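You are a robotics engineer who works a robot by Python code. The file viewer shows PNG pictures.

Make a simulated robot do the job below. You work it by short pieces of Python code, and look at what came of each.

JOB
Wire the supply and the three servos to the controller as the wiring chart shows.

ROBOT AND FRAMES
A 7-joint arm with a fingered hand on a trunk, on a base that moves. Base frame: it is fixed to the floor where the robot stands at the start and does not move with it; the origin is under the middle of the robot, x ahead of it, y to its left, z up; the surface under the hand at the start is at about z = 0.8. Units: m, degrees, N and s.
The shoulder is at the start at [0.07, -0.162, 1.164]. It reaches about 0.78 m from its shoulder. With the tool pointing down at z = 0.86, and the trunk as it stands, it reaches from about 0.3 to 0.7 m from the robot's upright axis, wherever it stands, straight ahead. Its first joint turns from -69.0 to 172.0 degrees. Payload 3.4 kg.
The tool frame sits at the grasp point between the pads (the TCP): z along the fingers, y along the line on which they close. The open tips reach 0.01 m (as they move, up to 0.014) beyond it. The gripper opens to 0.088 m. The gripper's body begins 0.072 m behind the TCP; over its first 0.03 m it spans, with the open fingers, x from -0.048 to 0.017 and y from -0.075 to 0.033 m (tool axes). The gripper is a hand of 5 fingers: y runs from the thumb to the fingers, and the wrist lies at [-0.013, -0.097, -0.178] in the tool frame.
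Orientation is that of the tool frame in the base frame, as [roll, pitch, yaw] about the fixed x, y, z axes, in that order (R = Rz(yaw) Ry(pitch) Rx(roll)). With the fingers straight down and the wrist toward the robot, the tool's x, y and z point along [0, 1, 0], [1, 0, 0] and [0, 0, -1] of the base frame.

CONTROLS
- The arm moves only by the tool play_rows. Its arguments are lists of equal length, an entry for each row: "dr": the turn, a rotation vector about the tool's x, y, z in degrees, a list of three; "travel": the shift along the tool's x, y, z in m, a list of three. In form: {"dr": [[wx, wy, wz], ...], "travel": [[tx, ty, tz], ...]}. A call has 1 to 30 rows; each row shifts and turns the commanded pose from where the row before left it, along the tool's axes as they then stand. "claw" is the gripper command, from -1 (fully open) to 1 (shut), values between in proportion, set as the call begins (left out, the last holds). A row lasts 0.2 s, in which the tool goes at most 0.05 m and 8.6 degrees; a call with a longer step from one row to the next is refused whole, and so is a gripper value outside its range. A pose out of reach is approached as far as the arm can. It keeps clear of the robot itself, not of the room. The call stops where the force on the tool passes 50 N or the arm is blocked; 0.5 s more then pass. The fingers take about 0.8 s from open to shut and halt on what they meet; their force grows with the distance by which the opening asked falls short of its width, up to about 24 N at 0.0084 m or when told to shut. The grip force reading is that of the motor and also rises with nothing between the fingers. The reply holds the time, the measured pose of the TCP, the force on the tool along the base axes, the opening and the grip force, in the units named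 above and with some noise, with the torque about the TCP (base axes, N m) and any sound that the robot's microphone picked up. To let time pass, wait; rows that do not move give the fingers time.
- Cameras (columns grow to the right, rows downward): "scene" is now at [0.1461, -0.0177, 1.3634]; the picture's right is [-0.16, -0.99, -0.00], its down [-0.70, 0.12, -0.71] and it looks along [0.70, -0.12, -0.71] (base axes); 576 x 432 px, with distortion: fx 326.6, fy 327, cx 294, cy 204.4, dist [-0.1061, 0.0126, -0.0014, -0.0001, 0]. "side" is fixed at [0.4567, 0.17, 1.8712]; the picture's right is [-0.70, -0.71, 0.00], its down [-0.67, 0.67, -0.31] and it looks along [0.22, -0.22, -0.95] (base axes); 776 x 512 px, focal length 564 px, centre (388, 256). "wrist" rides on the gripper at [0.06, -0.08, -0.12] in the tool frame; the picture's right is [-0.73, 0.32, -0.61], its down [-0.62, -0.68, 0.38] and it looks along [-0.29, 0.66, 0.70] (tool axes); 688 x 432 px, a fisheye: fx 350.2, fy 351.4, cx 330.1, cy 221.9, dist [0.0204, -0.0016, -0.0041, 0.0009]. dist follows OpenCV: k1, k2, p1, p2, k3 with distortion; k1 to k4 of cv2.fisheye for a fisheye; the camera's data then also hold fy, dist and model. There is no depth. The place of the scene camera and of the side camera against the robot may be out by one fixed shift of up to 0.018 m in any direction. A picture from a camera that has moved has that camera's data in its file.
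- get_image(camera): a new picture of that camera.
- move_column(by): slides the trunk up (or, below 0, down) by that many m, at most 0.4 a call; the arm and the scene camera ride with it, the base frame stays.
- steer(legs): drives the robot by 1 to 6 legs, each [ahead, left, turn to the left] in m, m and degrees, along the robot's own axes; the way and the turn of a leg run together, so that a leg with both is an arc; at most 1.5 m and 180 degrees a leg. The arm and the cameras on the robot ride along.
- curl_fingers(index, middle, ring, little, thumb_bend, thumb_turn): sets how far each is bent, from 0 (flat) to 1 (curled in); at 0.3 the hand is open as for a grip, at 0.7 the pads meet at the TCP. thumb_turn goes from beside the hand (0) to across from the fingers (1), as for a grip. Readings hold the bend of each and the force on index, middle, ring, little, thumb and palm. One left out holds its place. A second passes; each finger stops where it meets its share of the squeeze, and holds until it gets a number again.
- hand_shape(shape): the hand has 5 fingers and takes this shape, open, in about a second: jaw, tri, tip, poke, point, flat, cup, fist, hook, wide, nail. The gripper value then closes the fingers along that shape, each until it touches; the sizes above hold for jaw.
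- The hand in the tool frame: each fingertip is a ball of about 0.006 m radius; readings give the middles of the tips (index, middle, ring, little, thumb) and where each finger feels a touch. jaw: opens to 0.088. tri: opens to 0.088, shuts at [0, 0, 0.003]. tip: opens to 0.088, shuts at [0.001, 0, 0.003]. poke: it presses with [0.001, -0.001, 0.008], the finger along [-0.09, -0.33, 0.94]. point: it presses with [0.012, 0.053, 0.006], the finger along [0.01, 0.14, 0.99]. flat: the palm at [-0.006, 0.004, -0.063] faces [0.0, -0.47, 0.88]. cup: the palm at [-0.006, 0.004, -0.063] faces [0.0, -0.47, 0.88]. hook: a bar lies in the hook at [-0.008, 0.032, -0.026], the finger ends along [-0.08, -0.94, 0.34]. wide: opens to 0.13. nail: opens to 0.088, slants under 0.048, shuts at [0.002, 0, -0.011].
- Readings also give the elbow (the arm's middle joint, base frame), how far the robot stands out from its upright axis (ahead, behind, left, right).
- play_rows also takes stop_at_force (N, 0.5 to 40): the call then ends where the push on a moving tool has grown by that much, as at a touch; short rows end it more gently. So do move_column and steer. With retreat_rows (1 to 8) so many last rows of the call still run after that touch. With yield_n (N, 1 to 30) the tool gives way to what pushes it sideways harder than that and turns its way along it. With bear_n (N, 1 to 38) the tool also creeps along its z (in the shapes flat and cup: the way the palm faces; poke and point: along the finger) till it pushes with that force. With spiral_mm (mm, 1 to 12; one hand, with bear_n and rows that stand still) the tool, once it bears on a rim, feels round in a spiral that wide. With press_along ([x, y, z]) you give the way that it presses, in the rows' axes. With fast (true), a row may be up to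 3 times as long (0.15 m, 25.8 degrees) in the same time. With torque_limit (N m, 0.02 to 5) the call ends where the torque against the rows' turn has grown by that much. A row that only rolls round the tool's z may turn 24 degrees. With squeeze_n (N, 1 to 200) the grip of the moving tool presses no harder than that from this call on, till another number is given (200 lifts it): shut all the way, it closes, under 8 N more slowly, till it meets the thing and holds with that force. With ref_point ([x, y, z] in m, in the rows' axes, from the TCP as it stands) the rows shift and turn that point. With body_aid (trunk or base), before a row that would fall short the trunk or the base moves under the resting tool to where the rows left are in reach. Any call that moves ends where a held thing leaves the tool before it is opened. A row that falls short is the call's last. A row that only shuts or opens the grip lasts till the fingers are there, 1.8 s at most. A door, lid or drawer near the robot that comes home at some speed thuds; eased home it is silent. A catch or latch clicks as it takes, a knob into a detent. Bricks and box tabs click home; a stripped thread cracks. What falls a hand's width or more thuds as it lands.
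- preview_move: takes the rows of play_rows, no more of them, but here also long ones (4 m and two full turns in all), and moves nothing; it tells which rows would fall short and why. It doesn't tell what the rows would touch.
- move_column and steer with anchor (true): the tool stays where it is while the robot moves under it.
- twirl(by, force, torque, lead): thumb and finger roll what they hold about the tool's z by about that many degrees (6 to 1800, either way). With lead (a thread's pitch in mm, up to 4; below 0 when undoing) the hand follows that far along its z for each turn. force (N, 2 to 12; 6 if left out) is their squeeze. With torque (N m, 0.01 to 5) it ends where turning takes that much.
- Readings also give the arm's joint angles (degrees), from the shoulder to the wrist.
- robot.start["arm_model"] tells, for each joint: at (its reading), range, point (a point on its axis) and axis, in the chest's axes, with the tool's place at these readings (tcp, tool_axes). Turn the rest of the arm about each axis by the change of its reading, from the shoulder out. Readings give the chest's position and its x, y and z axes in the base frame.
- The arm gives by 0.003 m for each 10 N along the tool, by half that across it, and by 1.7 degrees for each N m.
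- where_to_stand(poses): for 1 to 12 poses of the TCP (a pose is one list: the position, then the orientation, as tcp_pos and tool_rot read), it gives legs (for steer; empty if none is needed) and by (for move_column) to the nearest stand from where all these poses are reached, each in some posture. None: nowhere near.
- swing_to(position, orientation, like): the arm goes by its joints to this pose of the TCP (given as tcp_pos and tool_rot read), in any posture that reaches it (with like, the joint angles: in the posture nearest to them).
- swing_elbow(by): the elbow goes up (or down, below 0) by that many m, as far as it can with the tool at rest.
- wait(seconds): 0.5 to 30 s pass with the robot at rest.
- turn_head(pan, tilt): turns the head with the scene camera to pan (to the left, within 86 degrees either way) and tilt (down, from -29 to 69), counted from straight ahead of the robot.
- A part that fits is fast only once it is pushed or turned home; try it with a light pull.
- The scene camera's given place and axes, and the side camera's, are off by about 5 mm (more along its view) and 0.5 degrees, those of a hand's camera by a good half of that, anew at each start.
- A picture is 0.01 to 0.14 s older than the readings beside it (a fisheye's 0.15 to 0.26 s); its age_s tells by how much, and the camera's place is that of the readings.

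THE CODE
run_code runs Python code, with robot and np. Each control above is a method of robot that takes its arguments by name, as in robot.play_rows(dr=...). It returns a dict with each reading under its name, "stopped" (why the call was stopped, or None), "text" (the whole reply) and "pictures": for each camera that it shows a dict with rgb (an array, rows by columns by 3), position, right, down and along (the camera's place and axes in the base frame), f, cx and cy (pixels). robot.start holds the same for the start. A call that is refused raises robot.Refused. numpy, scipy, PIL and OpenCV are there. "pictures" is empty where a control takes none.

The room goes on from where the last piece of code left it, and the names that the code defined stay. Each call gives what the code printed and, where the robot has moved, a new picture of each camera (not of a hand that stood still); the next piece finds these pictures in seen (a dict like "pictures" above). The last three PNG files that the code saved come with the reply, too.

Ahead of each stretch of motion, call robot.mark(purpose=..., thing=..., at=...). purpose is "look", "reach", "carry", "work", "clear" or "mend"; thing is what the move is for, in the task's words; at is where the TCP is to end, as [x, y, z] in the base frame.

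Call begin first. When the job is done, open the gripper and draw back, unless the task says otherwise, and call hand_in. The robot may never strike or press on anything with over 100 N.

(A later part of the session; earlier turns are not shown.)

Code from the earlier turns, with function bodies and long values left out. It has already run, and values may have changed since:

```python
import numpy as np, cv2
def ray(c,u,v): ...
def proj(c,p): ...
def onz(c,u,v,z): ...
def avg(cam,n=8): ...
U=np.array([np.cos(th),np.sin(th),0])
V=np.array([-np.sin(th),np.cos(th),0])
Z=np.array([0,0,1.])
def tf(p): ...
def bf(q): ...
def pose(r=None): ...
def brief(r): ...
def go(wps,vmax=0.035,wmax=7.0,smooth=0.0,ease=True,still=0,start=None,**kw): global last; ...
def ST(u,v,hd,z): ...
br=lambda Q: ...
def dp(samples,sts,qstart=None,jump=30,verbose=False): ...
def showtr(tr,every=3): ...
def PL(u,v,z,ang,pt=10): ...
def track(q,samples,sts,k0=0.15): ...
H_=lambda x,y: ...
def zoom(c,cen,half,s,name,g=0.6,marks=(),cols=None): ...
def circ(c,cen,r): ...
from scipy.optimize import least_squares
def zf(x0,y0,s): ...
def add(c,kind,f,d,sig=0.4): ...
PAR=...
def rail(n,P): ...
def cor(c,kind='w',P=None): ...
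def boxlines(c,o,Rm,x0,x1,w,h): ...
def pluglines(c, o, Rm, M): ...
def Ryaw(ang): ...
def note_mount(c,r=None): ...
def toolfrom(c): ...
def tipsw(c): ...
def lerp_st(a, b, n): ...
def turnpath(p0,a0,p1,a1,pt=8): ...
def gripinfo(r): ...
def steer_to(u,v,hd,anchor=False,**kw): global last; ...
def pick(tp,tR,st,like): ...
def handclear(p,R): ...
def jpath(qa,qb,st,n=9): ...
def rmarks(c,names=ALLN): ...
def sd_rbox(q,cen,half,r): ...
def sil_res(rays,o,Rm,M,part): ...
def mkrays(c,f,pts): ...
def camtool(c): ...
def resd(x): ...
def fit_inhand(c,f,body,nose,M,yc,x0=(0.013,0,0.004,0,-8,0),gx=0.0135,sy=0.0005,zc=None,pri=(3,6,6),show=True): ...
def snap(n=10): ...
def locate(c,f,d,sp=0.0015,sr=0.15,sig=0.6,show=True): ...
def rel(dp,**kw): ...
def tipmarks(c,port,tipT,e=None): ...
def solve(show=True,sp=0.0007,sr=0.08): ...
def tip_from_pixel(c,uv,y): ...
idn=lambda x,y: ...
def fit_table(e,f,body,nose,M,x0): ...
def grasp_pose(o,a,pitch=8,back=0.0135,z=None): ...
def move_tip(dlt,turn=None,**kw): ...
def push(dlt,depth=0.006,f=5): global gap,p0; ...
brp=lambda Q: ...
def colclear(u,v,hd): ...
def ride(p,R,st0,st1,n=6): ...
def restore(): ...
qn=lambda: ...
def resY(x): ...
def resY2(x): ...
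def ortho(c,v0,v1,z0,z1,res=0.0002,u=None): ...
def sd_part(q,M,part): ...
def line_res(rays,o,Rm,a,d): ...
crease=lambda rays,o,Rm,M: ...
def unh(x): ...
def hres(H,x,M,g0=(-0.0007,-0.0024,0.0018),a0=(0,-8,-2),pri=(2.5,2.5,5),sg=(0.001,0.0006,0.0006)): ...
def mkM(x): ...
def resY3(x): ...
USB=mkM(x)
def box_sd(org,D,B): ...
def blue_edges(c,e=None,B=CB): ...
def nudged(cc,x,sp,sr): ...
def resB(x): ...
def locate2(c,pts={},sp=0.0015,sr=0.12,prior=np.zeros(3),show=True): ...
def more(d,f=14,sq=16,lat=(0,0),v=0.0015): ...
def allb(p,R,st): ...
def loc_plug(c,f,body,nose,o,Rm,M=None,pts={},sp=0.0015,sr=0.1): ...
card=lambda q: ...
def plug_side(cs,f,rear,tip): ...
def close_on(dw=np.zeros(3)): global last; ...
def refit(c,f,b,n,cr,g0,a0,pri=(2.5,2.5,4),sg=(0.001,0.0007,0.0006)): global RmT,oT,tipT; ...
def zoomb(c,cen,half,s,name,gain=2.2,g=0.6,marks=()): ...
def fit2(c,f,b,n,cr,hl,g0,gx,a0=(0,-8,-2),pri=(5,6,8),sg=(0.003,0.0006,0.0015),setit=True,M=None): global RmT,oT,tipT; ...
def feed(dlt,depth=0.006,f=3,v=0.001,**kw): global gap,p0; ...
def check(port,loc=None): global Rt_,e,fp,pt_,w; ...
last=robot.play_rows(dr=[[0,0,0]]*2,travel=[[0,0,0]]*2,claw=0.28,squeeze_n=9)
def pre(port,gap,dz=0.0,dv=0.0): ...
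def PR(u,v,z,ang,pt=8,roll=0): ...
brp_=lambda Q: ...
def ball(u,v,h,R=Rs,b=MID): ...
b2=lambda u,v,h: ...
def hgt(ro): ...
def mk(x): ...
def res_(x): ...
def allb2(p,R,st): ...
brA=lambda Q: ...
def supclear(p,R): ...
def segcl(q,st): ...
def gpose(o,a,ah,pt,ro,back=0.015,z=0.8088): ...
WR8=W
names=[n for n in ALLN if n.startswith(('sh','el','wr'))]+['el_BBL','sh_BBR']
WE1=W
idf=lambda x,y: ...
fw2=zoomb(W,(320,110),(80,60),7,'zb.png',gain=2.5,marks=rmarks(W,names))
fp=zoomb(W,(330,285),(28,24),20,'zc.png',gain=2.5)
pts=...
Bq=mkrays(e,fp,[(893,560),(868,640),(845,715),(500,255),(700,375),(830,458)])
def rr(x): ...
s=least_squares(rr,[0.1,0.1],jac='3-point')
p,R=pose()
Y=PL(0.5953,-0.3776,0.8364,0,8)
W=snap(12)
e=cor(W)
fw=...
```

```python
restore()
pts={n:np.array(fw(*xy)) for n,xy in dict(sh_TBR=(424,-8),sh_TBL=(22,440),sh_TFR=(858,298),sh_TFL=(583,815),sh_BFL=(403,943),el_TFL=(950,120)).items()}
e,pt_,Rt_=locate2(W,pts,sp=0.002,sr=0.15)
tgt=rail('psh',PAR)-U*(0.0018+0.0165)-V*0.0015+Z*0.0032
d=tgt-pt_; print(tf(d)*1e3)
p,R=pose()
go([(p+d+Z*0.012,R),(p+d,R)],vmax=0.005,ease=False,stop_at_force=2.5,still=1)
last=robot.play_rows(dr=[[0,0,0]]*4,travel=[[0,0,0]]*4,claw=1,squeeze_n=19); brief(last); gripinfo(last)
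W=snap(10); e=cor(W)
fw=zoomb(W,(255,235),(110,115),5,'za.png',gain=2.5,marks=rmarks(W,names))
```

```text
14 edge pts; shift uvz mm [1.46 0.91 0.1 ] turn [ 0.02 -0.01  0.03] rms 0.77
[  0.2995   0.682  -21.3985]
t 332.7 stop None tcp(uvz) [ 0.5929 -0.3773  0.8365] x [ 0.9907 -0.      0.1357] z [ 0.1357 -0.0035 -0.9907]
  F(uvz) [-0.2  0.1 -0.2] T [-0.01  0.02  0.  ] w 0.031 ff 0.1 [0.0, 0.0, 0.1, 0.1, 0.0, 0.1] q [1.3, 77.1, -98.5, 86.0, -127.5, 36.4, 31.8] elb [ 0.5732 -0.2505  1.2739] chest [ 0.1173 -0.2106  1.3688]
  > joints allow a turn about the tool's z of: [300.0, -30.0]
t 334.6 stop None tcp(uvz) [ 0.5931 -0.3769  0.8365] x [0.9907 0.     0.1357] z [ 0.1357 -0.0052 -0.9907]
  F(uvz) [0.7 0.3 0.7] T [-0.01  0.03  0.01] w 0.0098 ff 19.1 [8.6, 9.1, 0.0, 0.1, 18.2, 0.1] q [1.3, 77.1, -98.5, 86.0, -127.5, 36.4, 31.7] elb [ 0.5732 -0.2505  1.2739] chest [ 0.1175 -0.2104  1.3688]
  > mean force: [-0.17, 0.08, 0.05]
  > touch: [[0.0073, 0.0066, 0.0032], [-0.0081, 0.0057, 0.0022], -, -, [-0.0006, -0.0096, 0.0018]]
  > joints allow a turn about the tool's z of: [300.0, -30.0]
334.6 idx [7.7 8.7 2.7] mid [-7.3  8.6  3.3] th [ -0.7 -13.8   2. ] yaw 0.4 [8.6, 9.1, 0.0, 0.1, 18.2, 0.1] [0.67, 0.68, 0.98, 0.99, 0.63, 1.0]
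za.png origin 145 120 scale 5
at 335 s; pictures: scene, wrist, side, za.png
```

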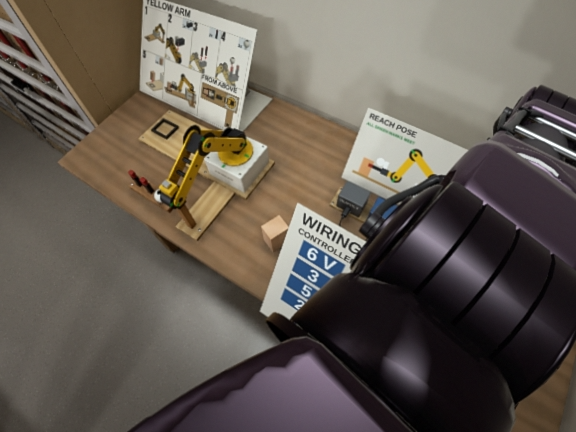

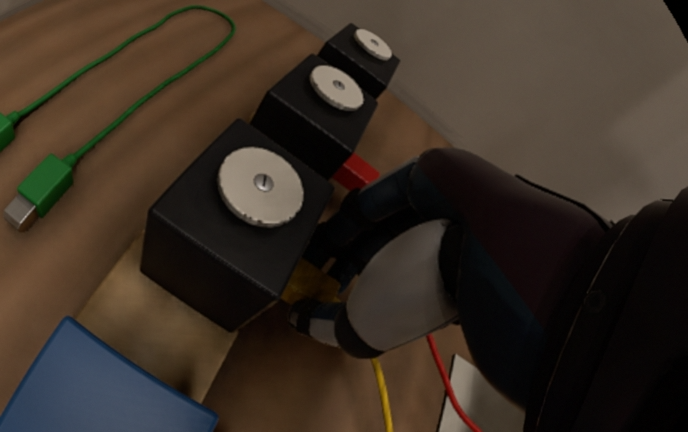

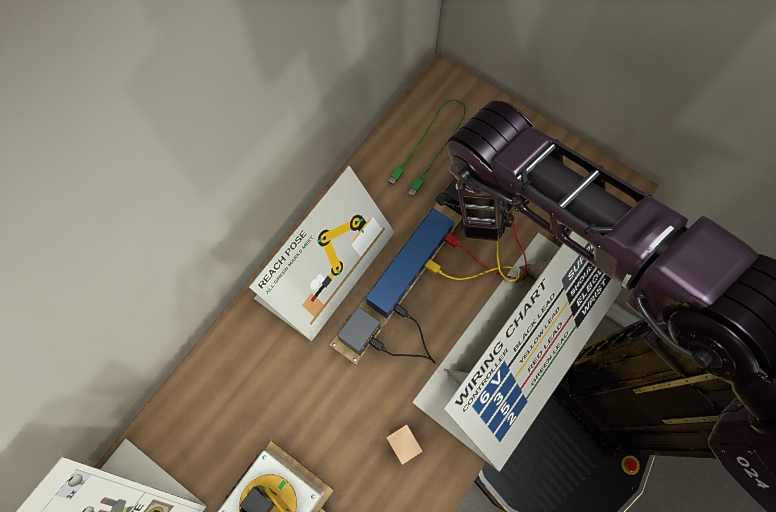

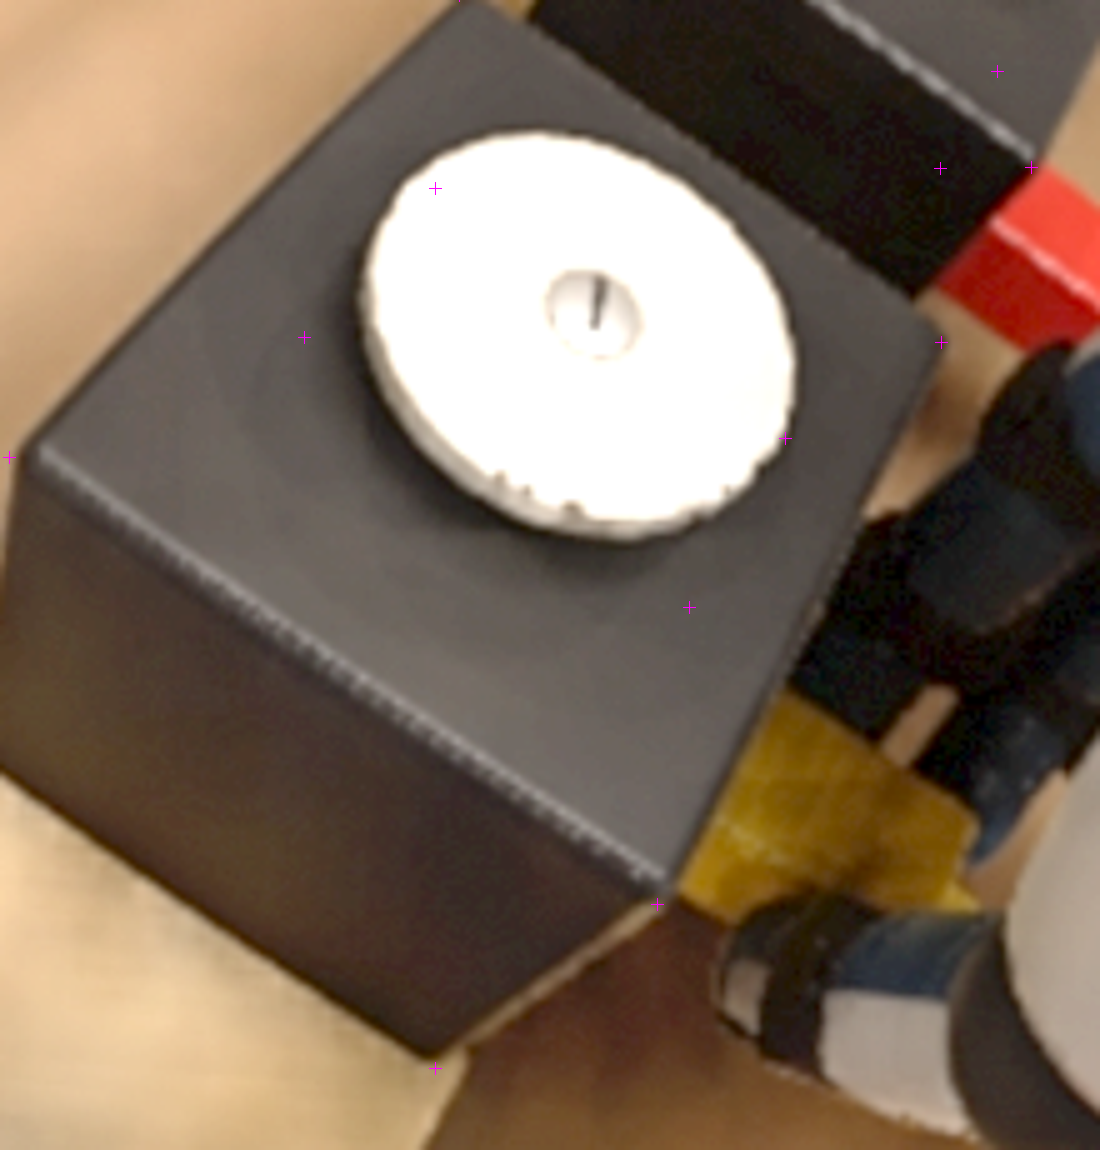

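```python
restore()
robot.mark(purpose='work',thing='press the yellow plug fully home in the SHOULDER servo',at=[float(x) for x in pose()[0]+U*0.004])
p0=pose()[0]; gap=0
more(0.010,15,19)
W=snap(14); e=cor(W)
fw=zoomb(W,(255,235),(115,115),5,'za.png',gain=2.5,marks=rmarks(W,names))
fp=zoomb(W,(330,285),(28,24),20,'zc.png',gain=2.5)
```

```text
t 336.6 stop None tcp(uvz) [ 0.5979 -0.3778  0.8354] x [ 0.9917 -0.0035  0.1288] z [ 0.1288 -0.0039 -0.9917]
  F(uvz) [-13.   -2.4   2.2] T [-0.01  0.03 -0.01] w 0.0097 ff 19.0 [9.9, 10.5, 0.0, 0.1, 18.6, 0.1] q [1.7, 76.9, -98.6, 84.0, -124.4, 35.3, 28.1] elb [ 0.576  -0.251   1.2725] chest [ 0.1138 -0.2108  1.3688]
  > mean force: [-11.81, -3.87, 2.24]
  > touch: [[0.006, 0.0062, 0.0031], [-0.0075, 0.0058, 0.0023], -, -, [-0.0022, -0.0096, 0.0016]]
  > joints allow a turn about the tool's z of: [290.0, -30.0]
336.6 idx [6.  8.6 2.6] mid [-8.5  8.4  3.3] th [ -1.7 -13.7   1.3] yaw 0.8 [9.9, 10.5, 0.0, 0.1, 18.6, 0.1] [0.68, 0.68, 1.0, 1.0, 0.63, 1.0]
tcp past the first touch mm 4.8
za.png origin 140 120 scale 5
zc.png origin 302 261 scale 20
at 337 s; pictures: scene, wrist, side, za.png, zc.png
```

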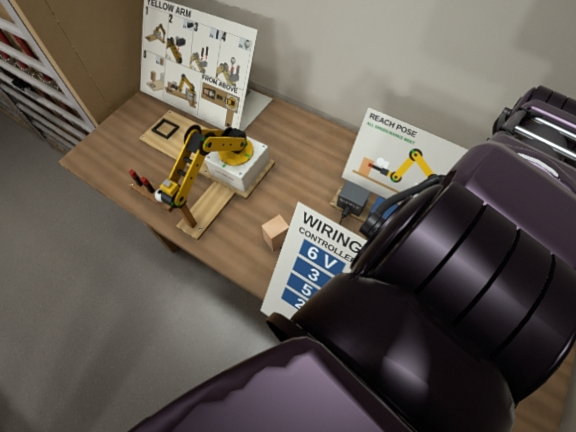

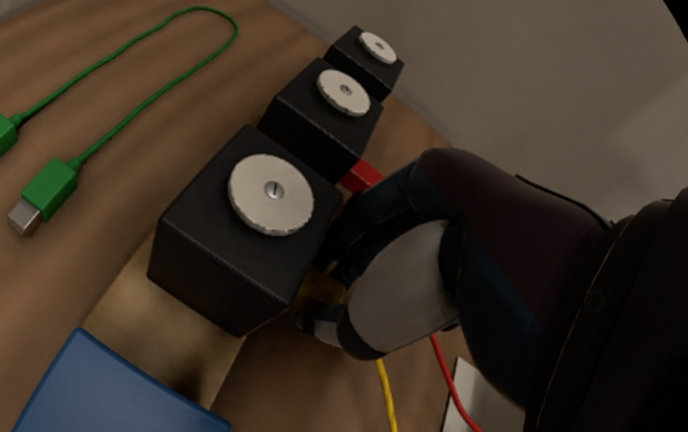

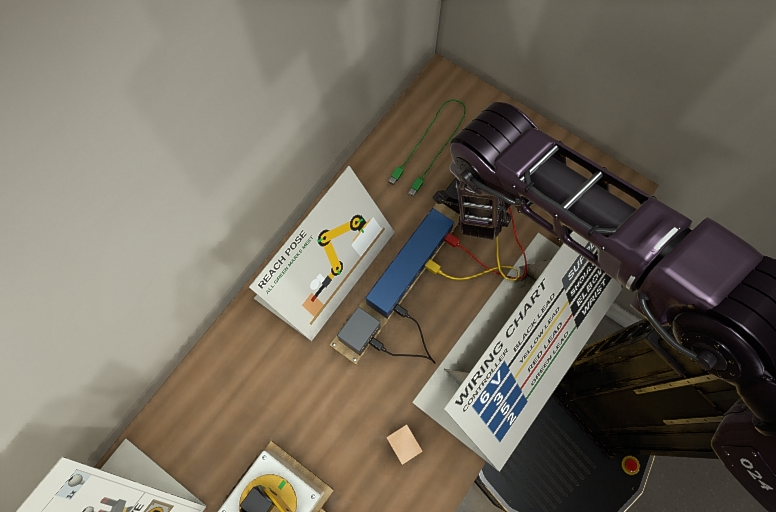

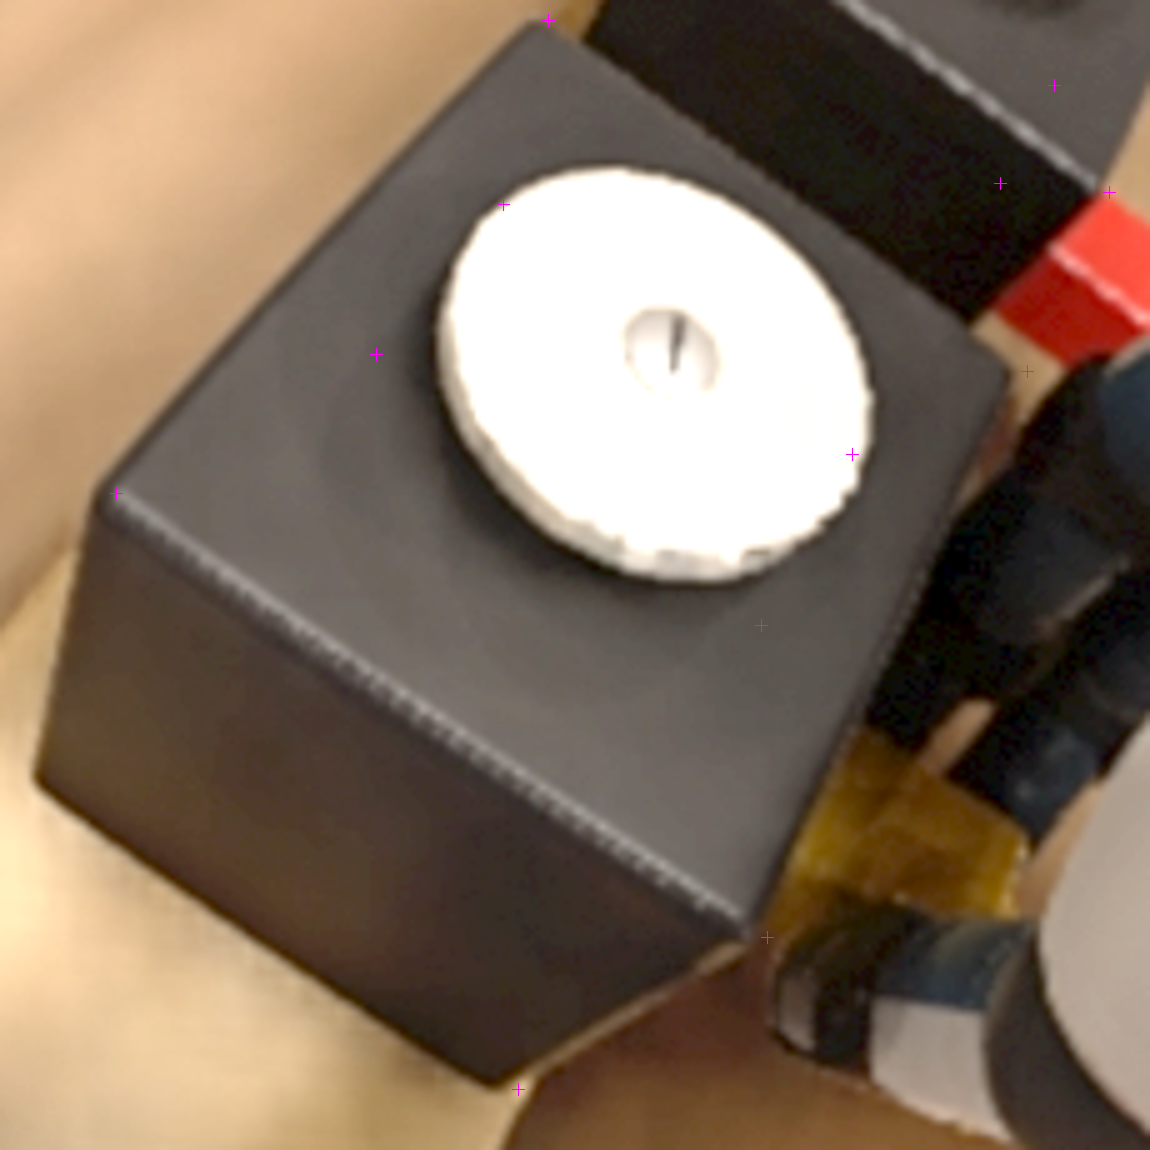

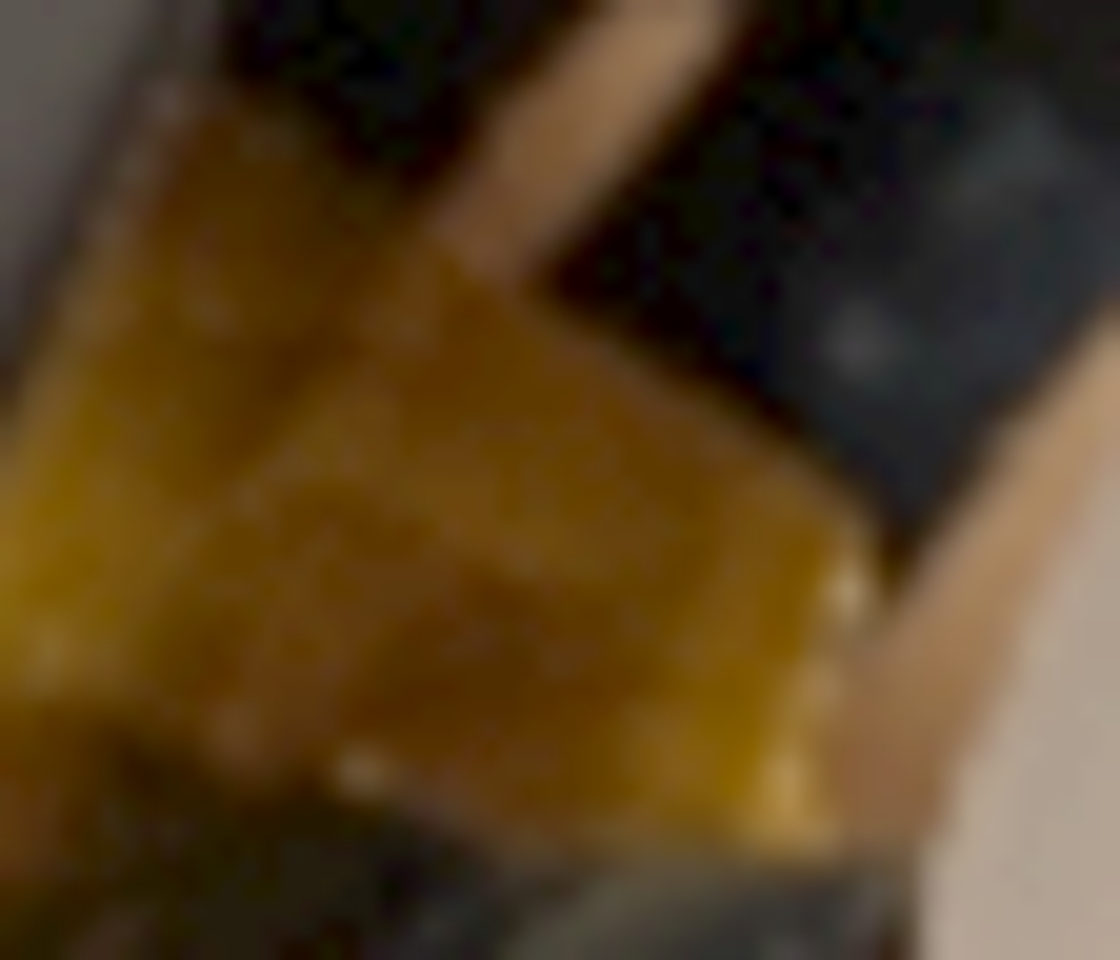

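```python
restore()
pts={n:np.array(fw(*xy)) for n,xy in dict(sh_TBR=(536,16),sh_TBL=(96,492),sh_TFR=(1016,366),sh_TFL=(750,932),sh_BFL=(497,1092),sh_BBL=(32,778),el_TFL=(1100,192)).items()}
e,pt_,Rt_=locate(W,idf,pts,sp=0.002,sr=0.2)
Bq=mkrays(e,fp,[(872,570),(840,680),(815,780),(500,285),(700,385),(830,480)])
def rr(x): return sil_res(Bq,rail('psh',PAR)+bf([x[0]/1000,x[1]/1000,0]),Ryaw(0),USB,'b')/0.0002
s=least_squares(rr,[0.1,0.1],jac='3-point'); print('front offset mm',s.x.round(2),s.fun.round(1))
print('edge of face',[tf(onz(e,*fp(*xy),0.8635)).round(4) for xy in ((190,80),(100,250),(10,420))])
```

```text
camera shift uvz mm [-0.98 -0.54 -0.32] turn [-0.14  0.03  0.03] res px [-0.4  0.1 -0.1 -0.5 -0.1  0.5 -0.   1.   1.4 -0.4  0.  -0.4 -0.2 -0.4]
front offset mm [-0.82 -0.35] [-0.1 -0.6  0.6 -1.8  1.3  0.6]
edge of face [array([ 0.6137, -0.3667,  0.8635]), array([ 0.6139, -0.3628,  0.8635]), array([ 0.6141, -0.3591,  0.8635])]
at 337 s; pictures: none, as the robot has not moved
```

```python
restore()
more(0.0035,8,22)
W=snap(14); e=cor(W)
fw=zoomb(W,(255,235),(115,115),5,'za.png',gain=2.5,marks=rmarks(W,names))
fp=zoomb(W,(330,285),(28,24),20,'zc.png',gain=2.5)
```

```text
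t 337.8 stop None tcp(uvz) [ 0.6011 -0.3776  0.8358] x [ 0.9914 -0.0017  0.1305] z [ 0.1305 -0.002  -0.9914]
  F(uvz) [-12.8   0.4   2.9] T [0.   0.01 0.05] w 0.0098 ff 21.6 [10.5, 10.5, 0.0, 0.0, 21.6, 0.0] q [1.7, 76.9, -98.6, 83.4, -123.7, 34.9, 27.2] elb [ 0.5733 -0.2519  1.2702] chest [ 0.1141 -0.2105  1.3699]
  > mean force: [-12.89, -2.36, 3.16]
  > touch: [[0.0037, 0.0061, 0.0027], [-0.0113, 0.0052, 0.0022], -, -, [-0.0041, -0.0096, 0.002]]
  > joints allow a turn about the tool's z of: [290.0, -30.0]
337.8 idx [3.4 9.1 3.3] mid [-11.8   9.2   2.4] th [ -3.8 -14.3   1.2] yaw -0.4 [10.5, 10.5, 0.0, 0.0, 21.6, 0.0] [0.68, 0.68, 1.0, 1.0, 0.63, 1.0]
tcp past the first touch mm 8.1
za.png origin 140 120 scale 5
zc.png origin 302 261 scale 20
at 338 s; pictures: scene, wrist, side, za.png, zc.png
```

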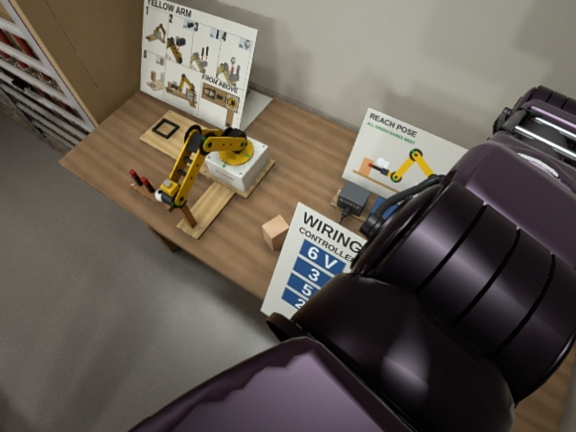

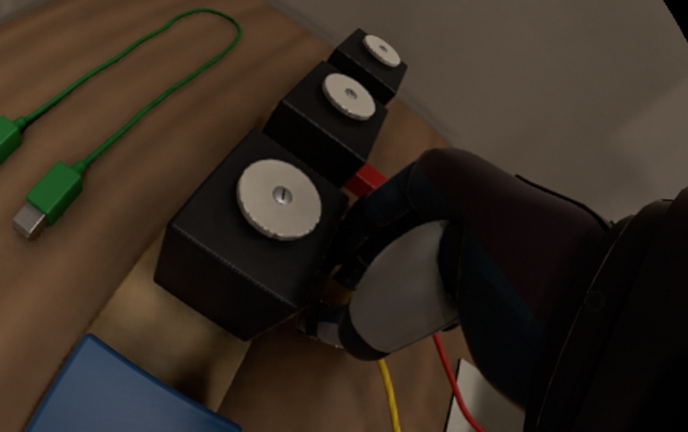

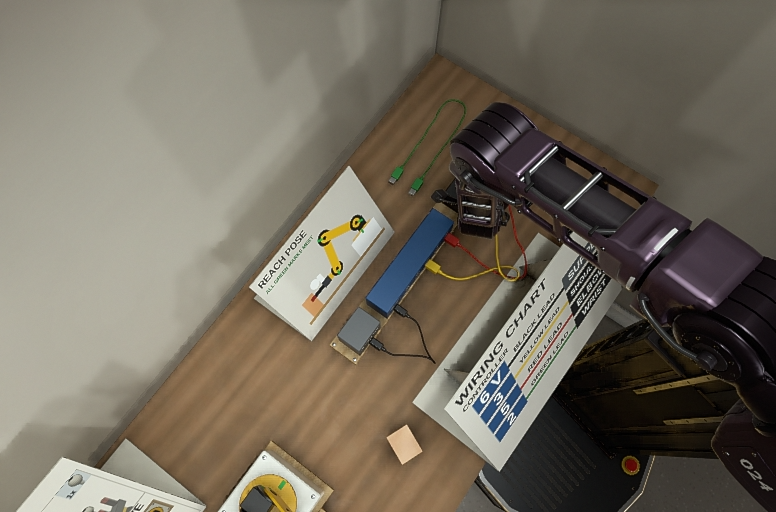

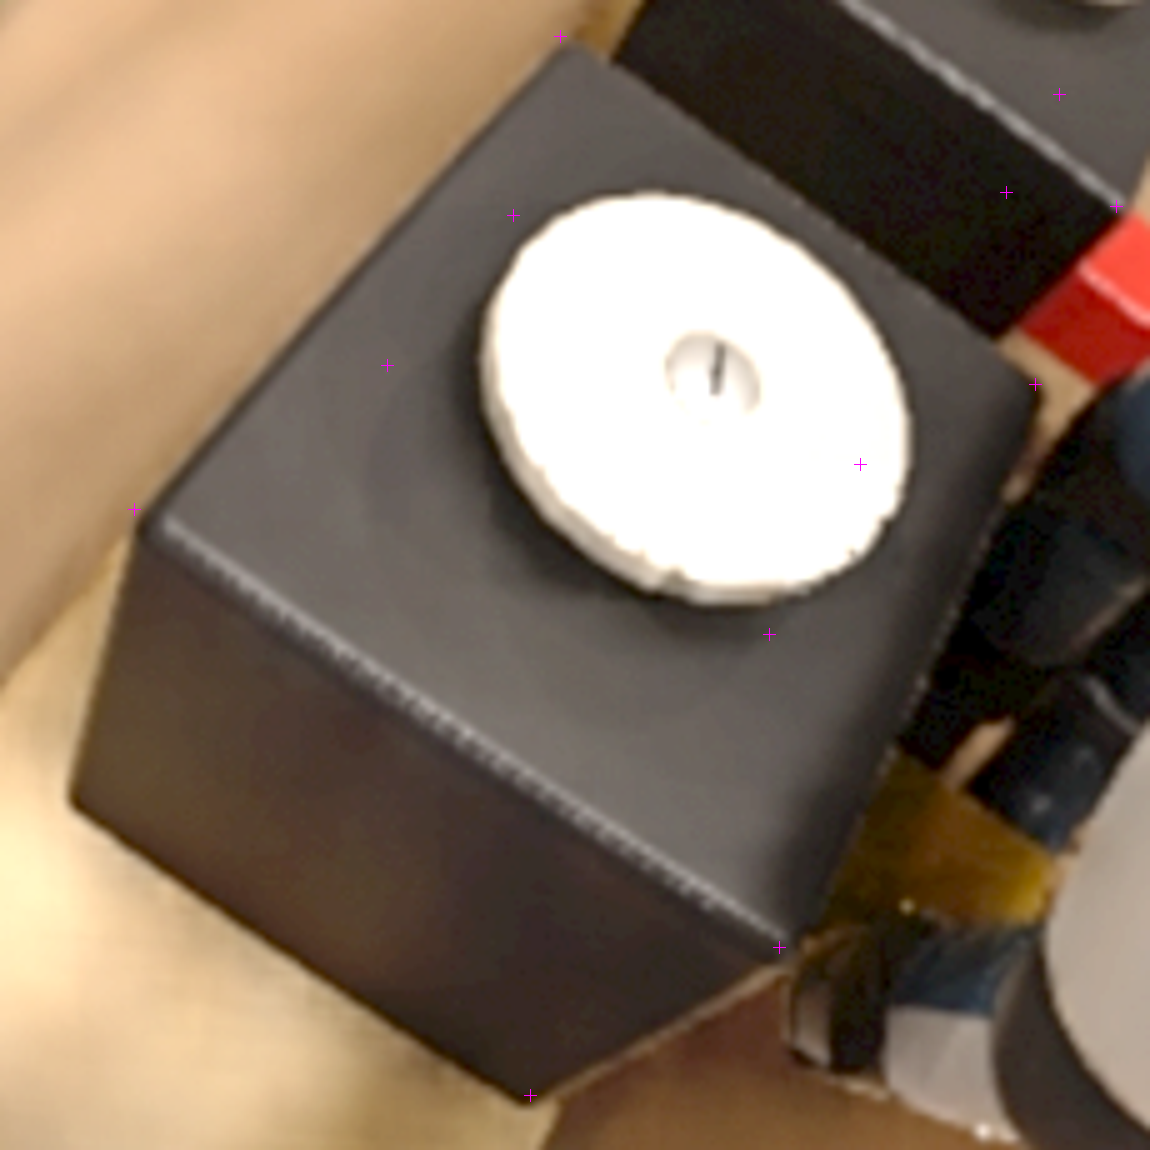

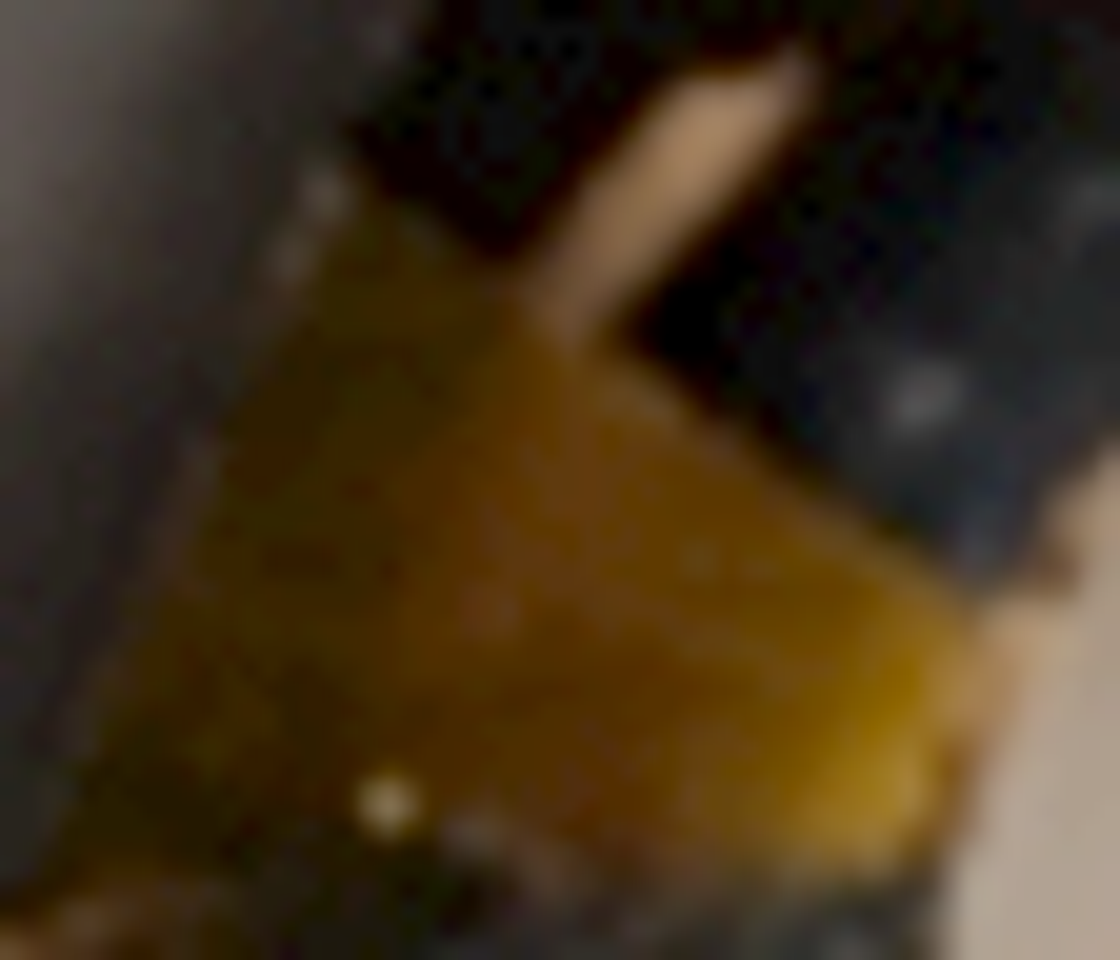

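```python
restore()
pts={n:np.array(fw(*xy)) for n,xy in dict(sh_TBR=(568,39),sh_TBL=(141,518),sh_TFR=(1041,388),sh_TFL=(787,957),sh_BFL=(526,1111),sh_BBL=(67,802),el_TFL=(1122,210)).items()}
e,pt_,Rt_=locate(W,idf,pts,sp=0.002,sr=0.2)
Bq=mkrays(e,fp,[(978,660),(945,760),(915,830),(560,325),(750,450),(900,545)])
s=least_squares(rr,[0.1,0.1],jac='3-point'); print('front offset mm',s.x.round(2),s.fun.round(1))
print('edge of face',[tf(onz(e,*fp(*xy),0.8635)).round(4) for xy in ((350,190),(210,490),(90,760))])
cs=avg('side',12); e2=cor(cs,'s'); fs=zoom(cs,(425,150),(60,65),8,'zs.png',g=0.8)
```

```text
camera shift uvz mm [ 0.6  -0.37 -0.8 ] turn [-0.16 -0.07 -0.  ] res px [-0.7  0.4 -0.6  0.1  0.3  0.5  0.3  0.3  1.8 -1.1 -0.5 -1.3  0.1  0.2]
front offset mm [-0.87  0.07] [ 0.7 -0.  -0.5 -0.3 -0.2  0.2]
edge of face [array([ 0.6132, -0.3666,  0.8635]), array([ 0.6133, -0.36  ,  0.8635]), array([ 0.6133, -0.3544,  0.8635])]
zs.png origin 365 85 scale 8
at 338 s; pictures: zs.png
```

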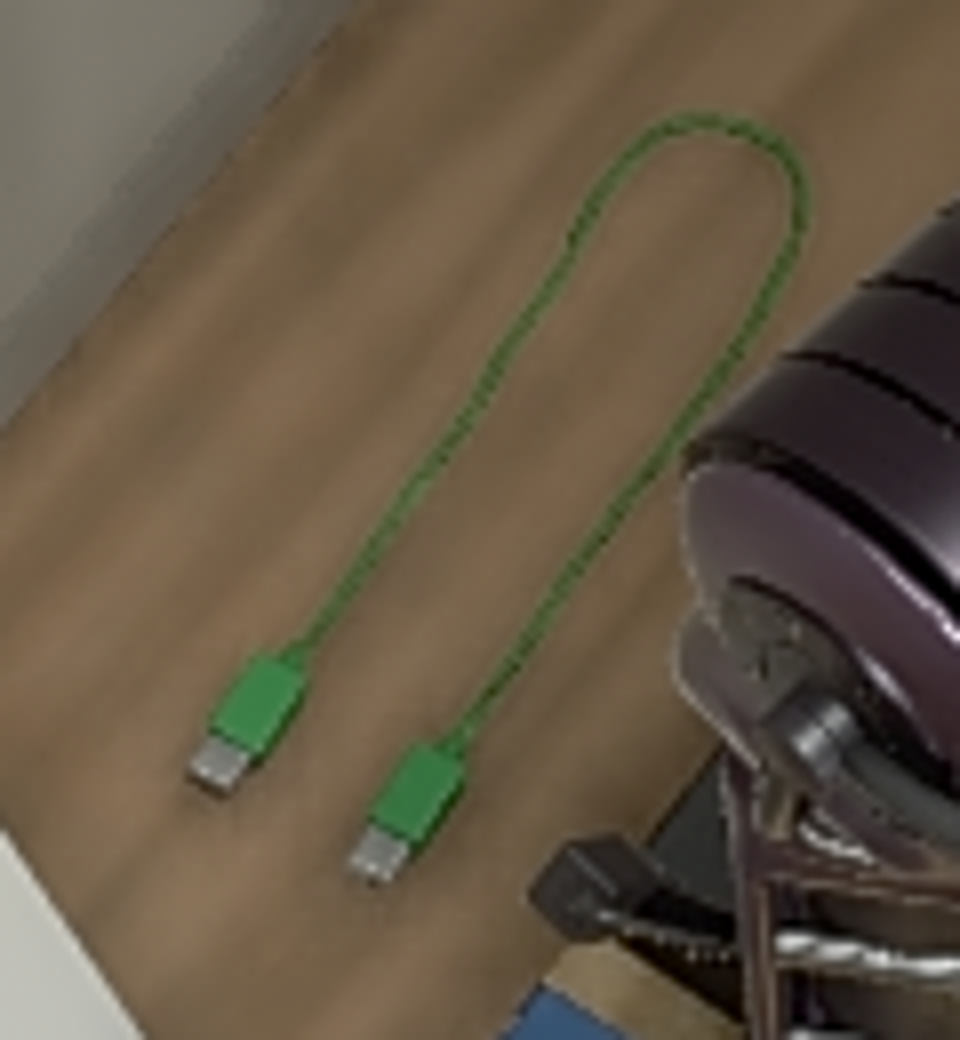

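```python
restore()
Wq=WE1; ct=camtool(Wq)
fq=zoomb(Wq,(350,240),(70,75),7,'za.png',gain=3.0,marks=[np.array([proj(ct,np.array([0.0138,y,z])) for z in np.arange(-0.05,0.011,0.01)]) for y in (0.01,0.02,0.03,0.04)]+[np.array([proj(ct,np.array([0.0138,y,z])) for y in np.arange(0.0,0.051,0.01)]) for z in (0,-0.01,-0.02,-0.03,-0.04)])
def onx(c,px,x):
    o,d=ray(c,*px); return o+d*(x-o[0])/d[0]
fq2=zoomb(WR8,(350,240),(70,75),7,'zb.png',gain=2.2)
for px in ((320,234),(352,200)): print(onx(ct,px,0.0138).round(4))
```

```text
za.png origin 280 165 scale 7
zb.png origin 280 165 scale 7
[ 0.0138  0.0143 -0.0109]
[ 0.0138  0.0263 -0.0262]
at 338 s; pictures: za.png, zb.png
```

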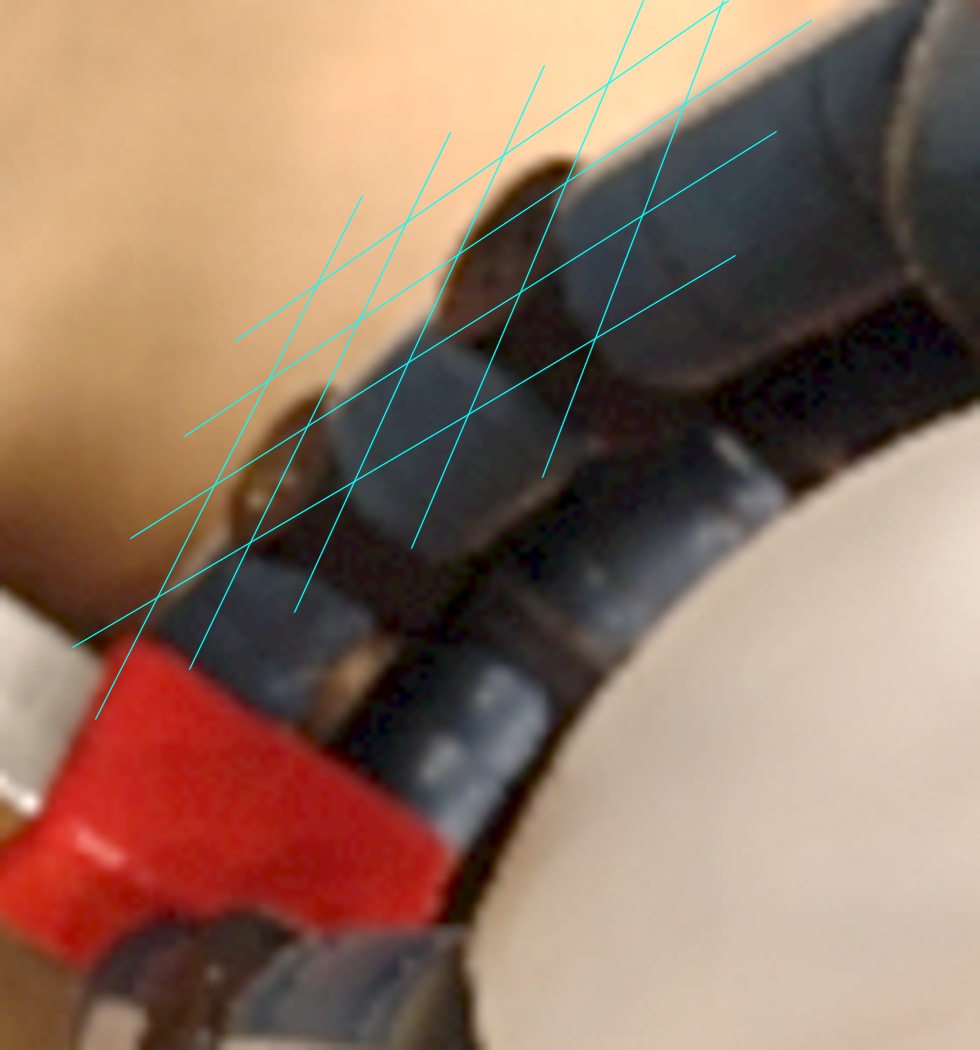

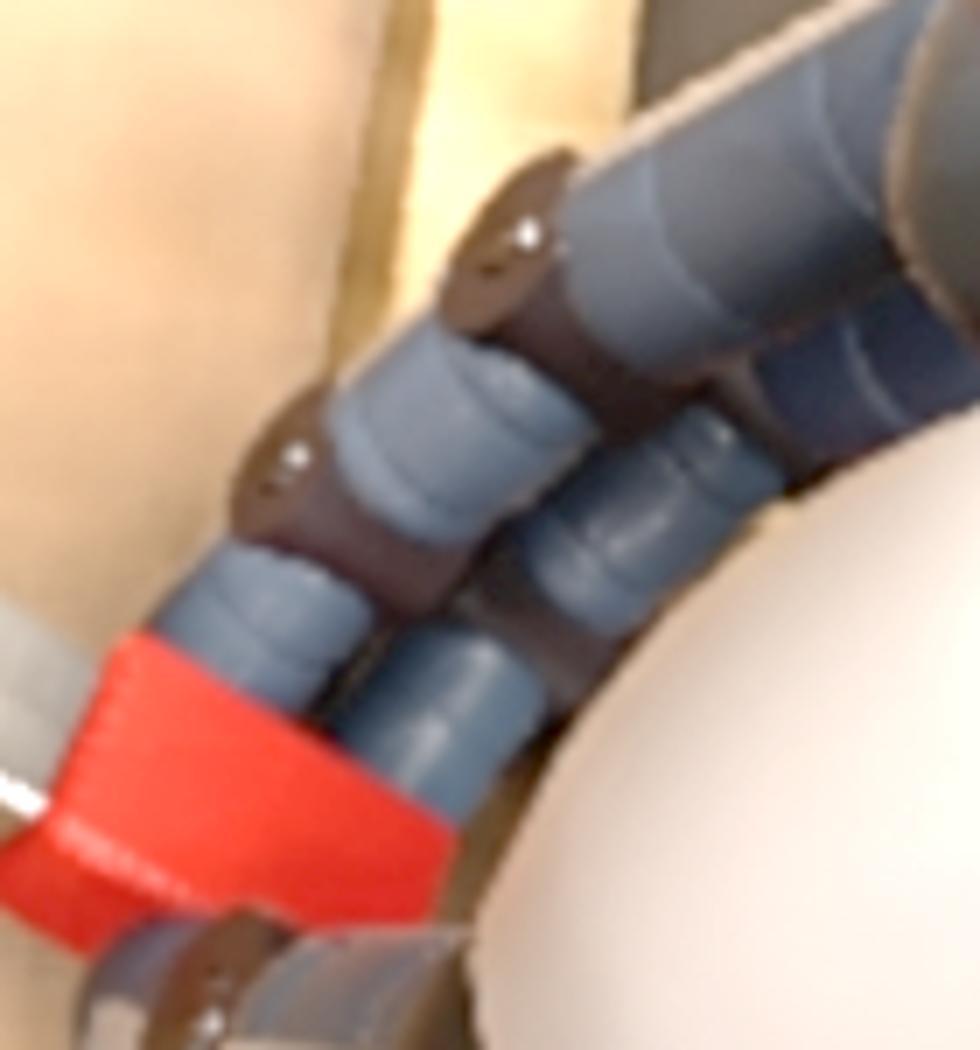

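```python
restore()
oA,aA=plug_side(cs,fs,(283,668),(207,778)); oB,aB=plug_side(cs,fs,(440,762),(368,870))
gB=grasp_pose(oB,aB,8,0.0155,0.81); gA=grasp_pose(oA,aA,8,0.015,0.8088)
for v0,hd in ((-0.21,86),(-0.28,86),(-0.35,86),(-0.35,75),(-0.28,100),(-0.1,86)):
    st=ST(0.1155,v0,hd,1.37); print('--',v0,hd,'col',round(colclear(0.1155,v0,hd),3))
    print('  B ',allb2(*gB,st)); print('  p2',allb2(*PL(0.575,-0.187,0.837,0,8),st)); print('  wr',allb2(*PL(0.575,-0.54,0.837,0,8),st))
```

```text
front [ 0.7703 -0.3333  0.8086] angle 92.0 len 0.0356
front [ 0.7218 -0.3356  0.8086] angle 92.5 len 0.0343
-- -0.21 86 col 0.057
  B  ['A(q5<0,q6+) 0.06 [ 141.  146. -144.   40.  -70.   16.  144.] cl 0.074 mg 1', 'B(q5>0,q6+) 1.92 [ -14.   62. -101.   40.  122.   37.   63.] cl 0.146 mg 38', 'C(q6-,q7-) 1.92 [ -14.   62. -101.   40.  -58.  -37. -117.] cl 0.146 mg 38']
  p2 ['A(q5<0,q6+) 1.22 [  45.   68. -121.   89. -110.   57.   27.] cl 0.116 mg 24', 'C(q6-,q7-) 0.97 [  45.   68. -121.   89.   70.  -57. -153.] cl 0.116 mg 19']
  wr ['A(q5<0,q6+) 0.98 [ -46.   65.  -61.   66. -143.   20.   32.] cl 0.105 mg 20', 'B(q5>0,q6+) 0.22 [   0.   60. -141.   66.  160.   14.  129.] cl 0.107 mg 4', 'C(q6-,q7-) 1.16 [  -9.   64. -122.   66.   -1.  -13.  -81.] cl 0.108 mg 25']
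-- -0.28 86 col 0.057
  B  ['B(q5>0,q6+) 1.83 [-29.  66. -53.  55. 127.  25.  26.] cl 0.159 mg 37', 'C(q6-,q7-) 1.83 [   1.   68. -106.   55.  -44.  -35. -135.] cl 0.166 mg 37', 'D(q6-,q7+) 0.70 [-44.  51.  -4.  55. -41.  -9. 158.] cl 0.126 mg 14']
  p2 ['A(q5<0,q6+) 0.95 [  52.   61. -122.   83. -102.   62.   23.] cl 0.115 mg 19', 'C(q6-,q7-) 0.78 [  56.   60. -128.   83.   80.  -59. -156.] cl 0.115 mg 16']
  wr ['A(q5<0,q6+) 1.20 [ -38.   71.  -64.   79. -140.   30.   34.] cl 0.112 mg 24', 'C(q6-,q7-) 1.27 [  -1.   71. -116.   79.   31.  -22. -120.] cl 0.114 mg 31']
-- -0.35 86 col 0.057
  B  ['B(q5>0,q6+) 0.74 [  1.  71. -89.  62. 149.  29.  18.] cl 0.171 mg 15', 'C(q6-,q7-) 1.21 [  22.   69. -123.   62.  -30.  -34. -148.] cl 0.173 mg 24', 'D(q6-,q7+) 1.45 [-37.  57. -15.  62. -16. -19. 141.] cl 0.144 mg 29']
  p2 ['A(q5<0,q6+) 0.82 [  58.   52. -126.   72.  -92.   65.   17.] cl 0.11 mg 16', 'C(q6-,q7-) 0.47 [  61.   50. -131.   72.   91.  -62. -163.] cl 0.11 mg 9']
  wr ['A(q5<0,q6+) 1.36 [   3.   76. -106.   87. -135.   33.   41.] cl 0.118 mg 29', 'C(q6-,q7-) 1.36 [   3.   76. -106.   87.   45.  -33. -139.] cl 0.118 mg 33']
-- -0.35 75 col 0.077
  B  ['B(q5>0,q6+) 0.35 [  43.   64. -137.   65.  157.   32.   19.] cl 0.176 mg 7', 'C(q6-,q7-) 0.48 [  43.   64. -137.   65.  -23.  -32. -161.] cl 0.176 mg 10', 'D(q6-,q7+) 1.94 [-17.  61. -34.  65.  -6. -23. 129.] cl 0.147 mg 43']
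  p2 ['A(q5<0,q6+) 0.66 [  63.   38. -130.   66.  -90.   68.   14.] cl 0.108 mg 13', 'C(q6-,q7-) 0.32 [  63.   38. -130.   66.   90.  -68. -166.] cl 0.108 mg 6']
  wr ['A(q5<0,q6+) 1.39 [  19.   76. -109.   90. -132.   46.   29.] cl 0.119 mg 32', 'C(q6-,q7-) 1.18 [  28.   75. -121.   90.   48.  -43. -148.] cl 0.119 mg 24', 'D(q6-,q7+) 0.05 [-50.  51.  -1.  90.  30. -73. 171.] cl 0.108 mg 1']
-- -0.28 100 col 0.037
  B  ['B(q5>0,q6+) 1.81 [-28.  59. -85.  42. 128.  36.  63.] cl 0.145 mg 36', 'C(q6-,q7-) 1.90 [ -28.   59.  -85.   42.  -52.  -36. -117.] cl 0.145 mg 38']
  p2 ['A(q5<0,q6+) 1.28 [  26.   73. -100.   85. -103.   55.   24.] cl 0.114 mg 26', 'C(q6-,q7-) 0.86 [  47.   70. -130.   85.   84.  -47. -155.] cl 0.113 mg 17']
  wr ['A(q5<0,q6+) 0.87 [ -49.   61.  -64.   69. -145.   17.   48.] cl 0.107 mg 17', 'B(q5>0,q6+) 0.62 [  -8.   58. -134.   69.  152.   15.  146.] cl 0.104 mg 12', 'C(q6-,q7-) 1.15 [-31.  63. -93.  69.  15. -13. -98.] cl 0.108 mg 35']
-- -0.1 86 col 0.057
  B  []
  p2 ['A(q5<0,q6+) 1.32 [  24.   75. -112.   92. -123.   47.   33.] cl 0.116 mg 34', 'C(q6-,q7-) 1.23 [  24.   75. -112.   92.   57.  -47. -147.] cl 0.116 mg 25']
  wr []
at 338 s; pictures: none, as the robot has not moved
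```

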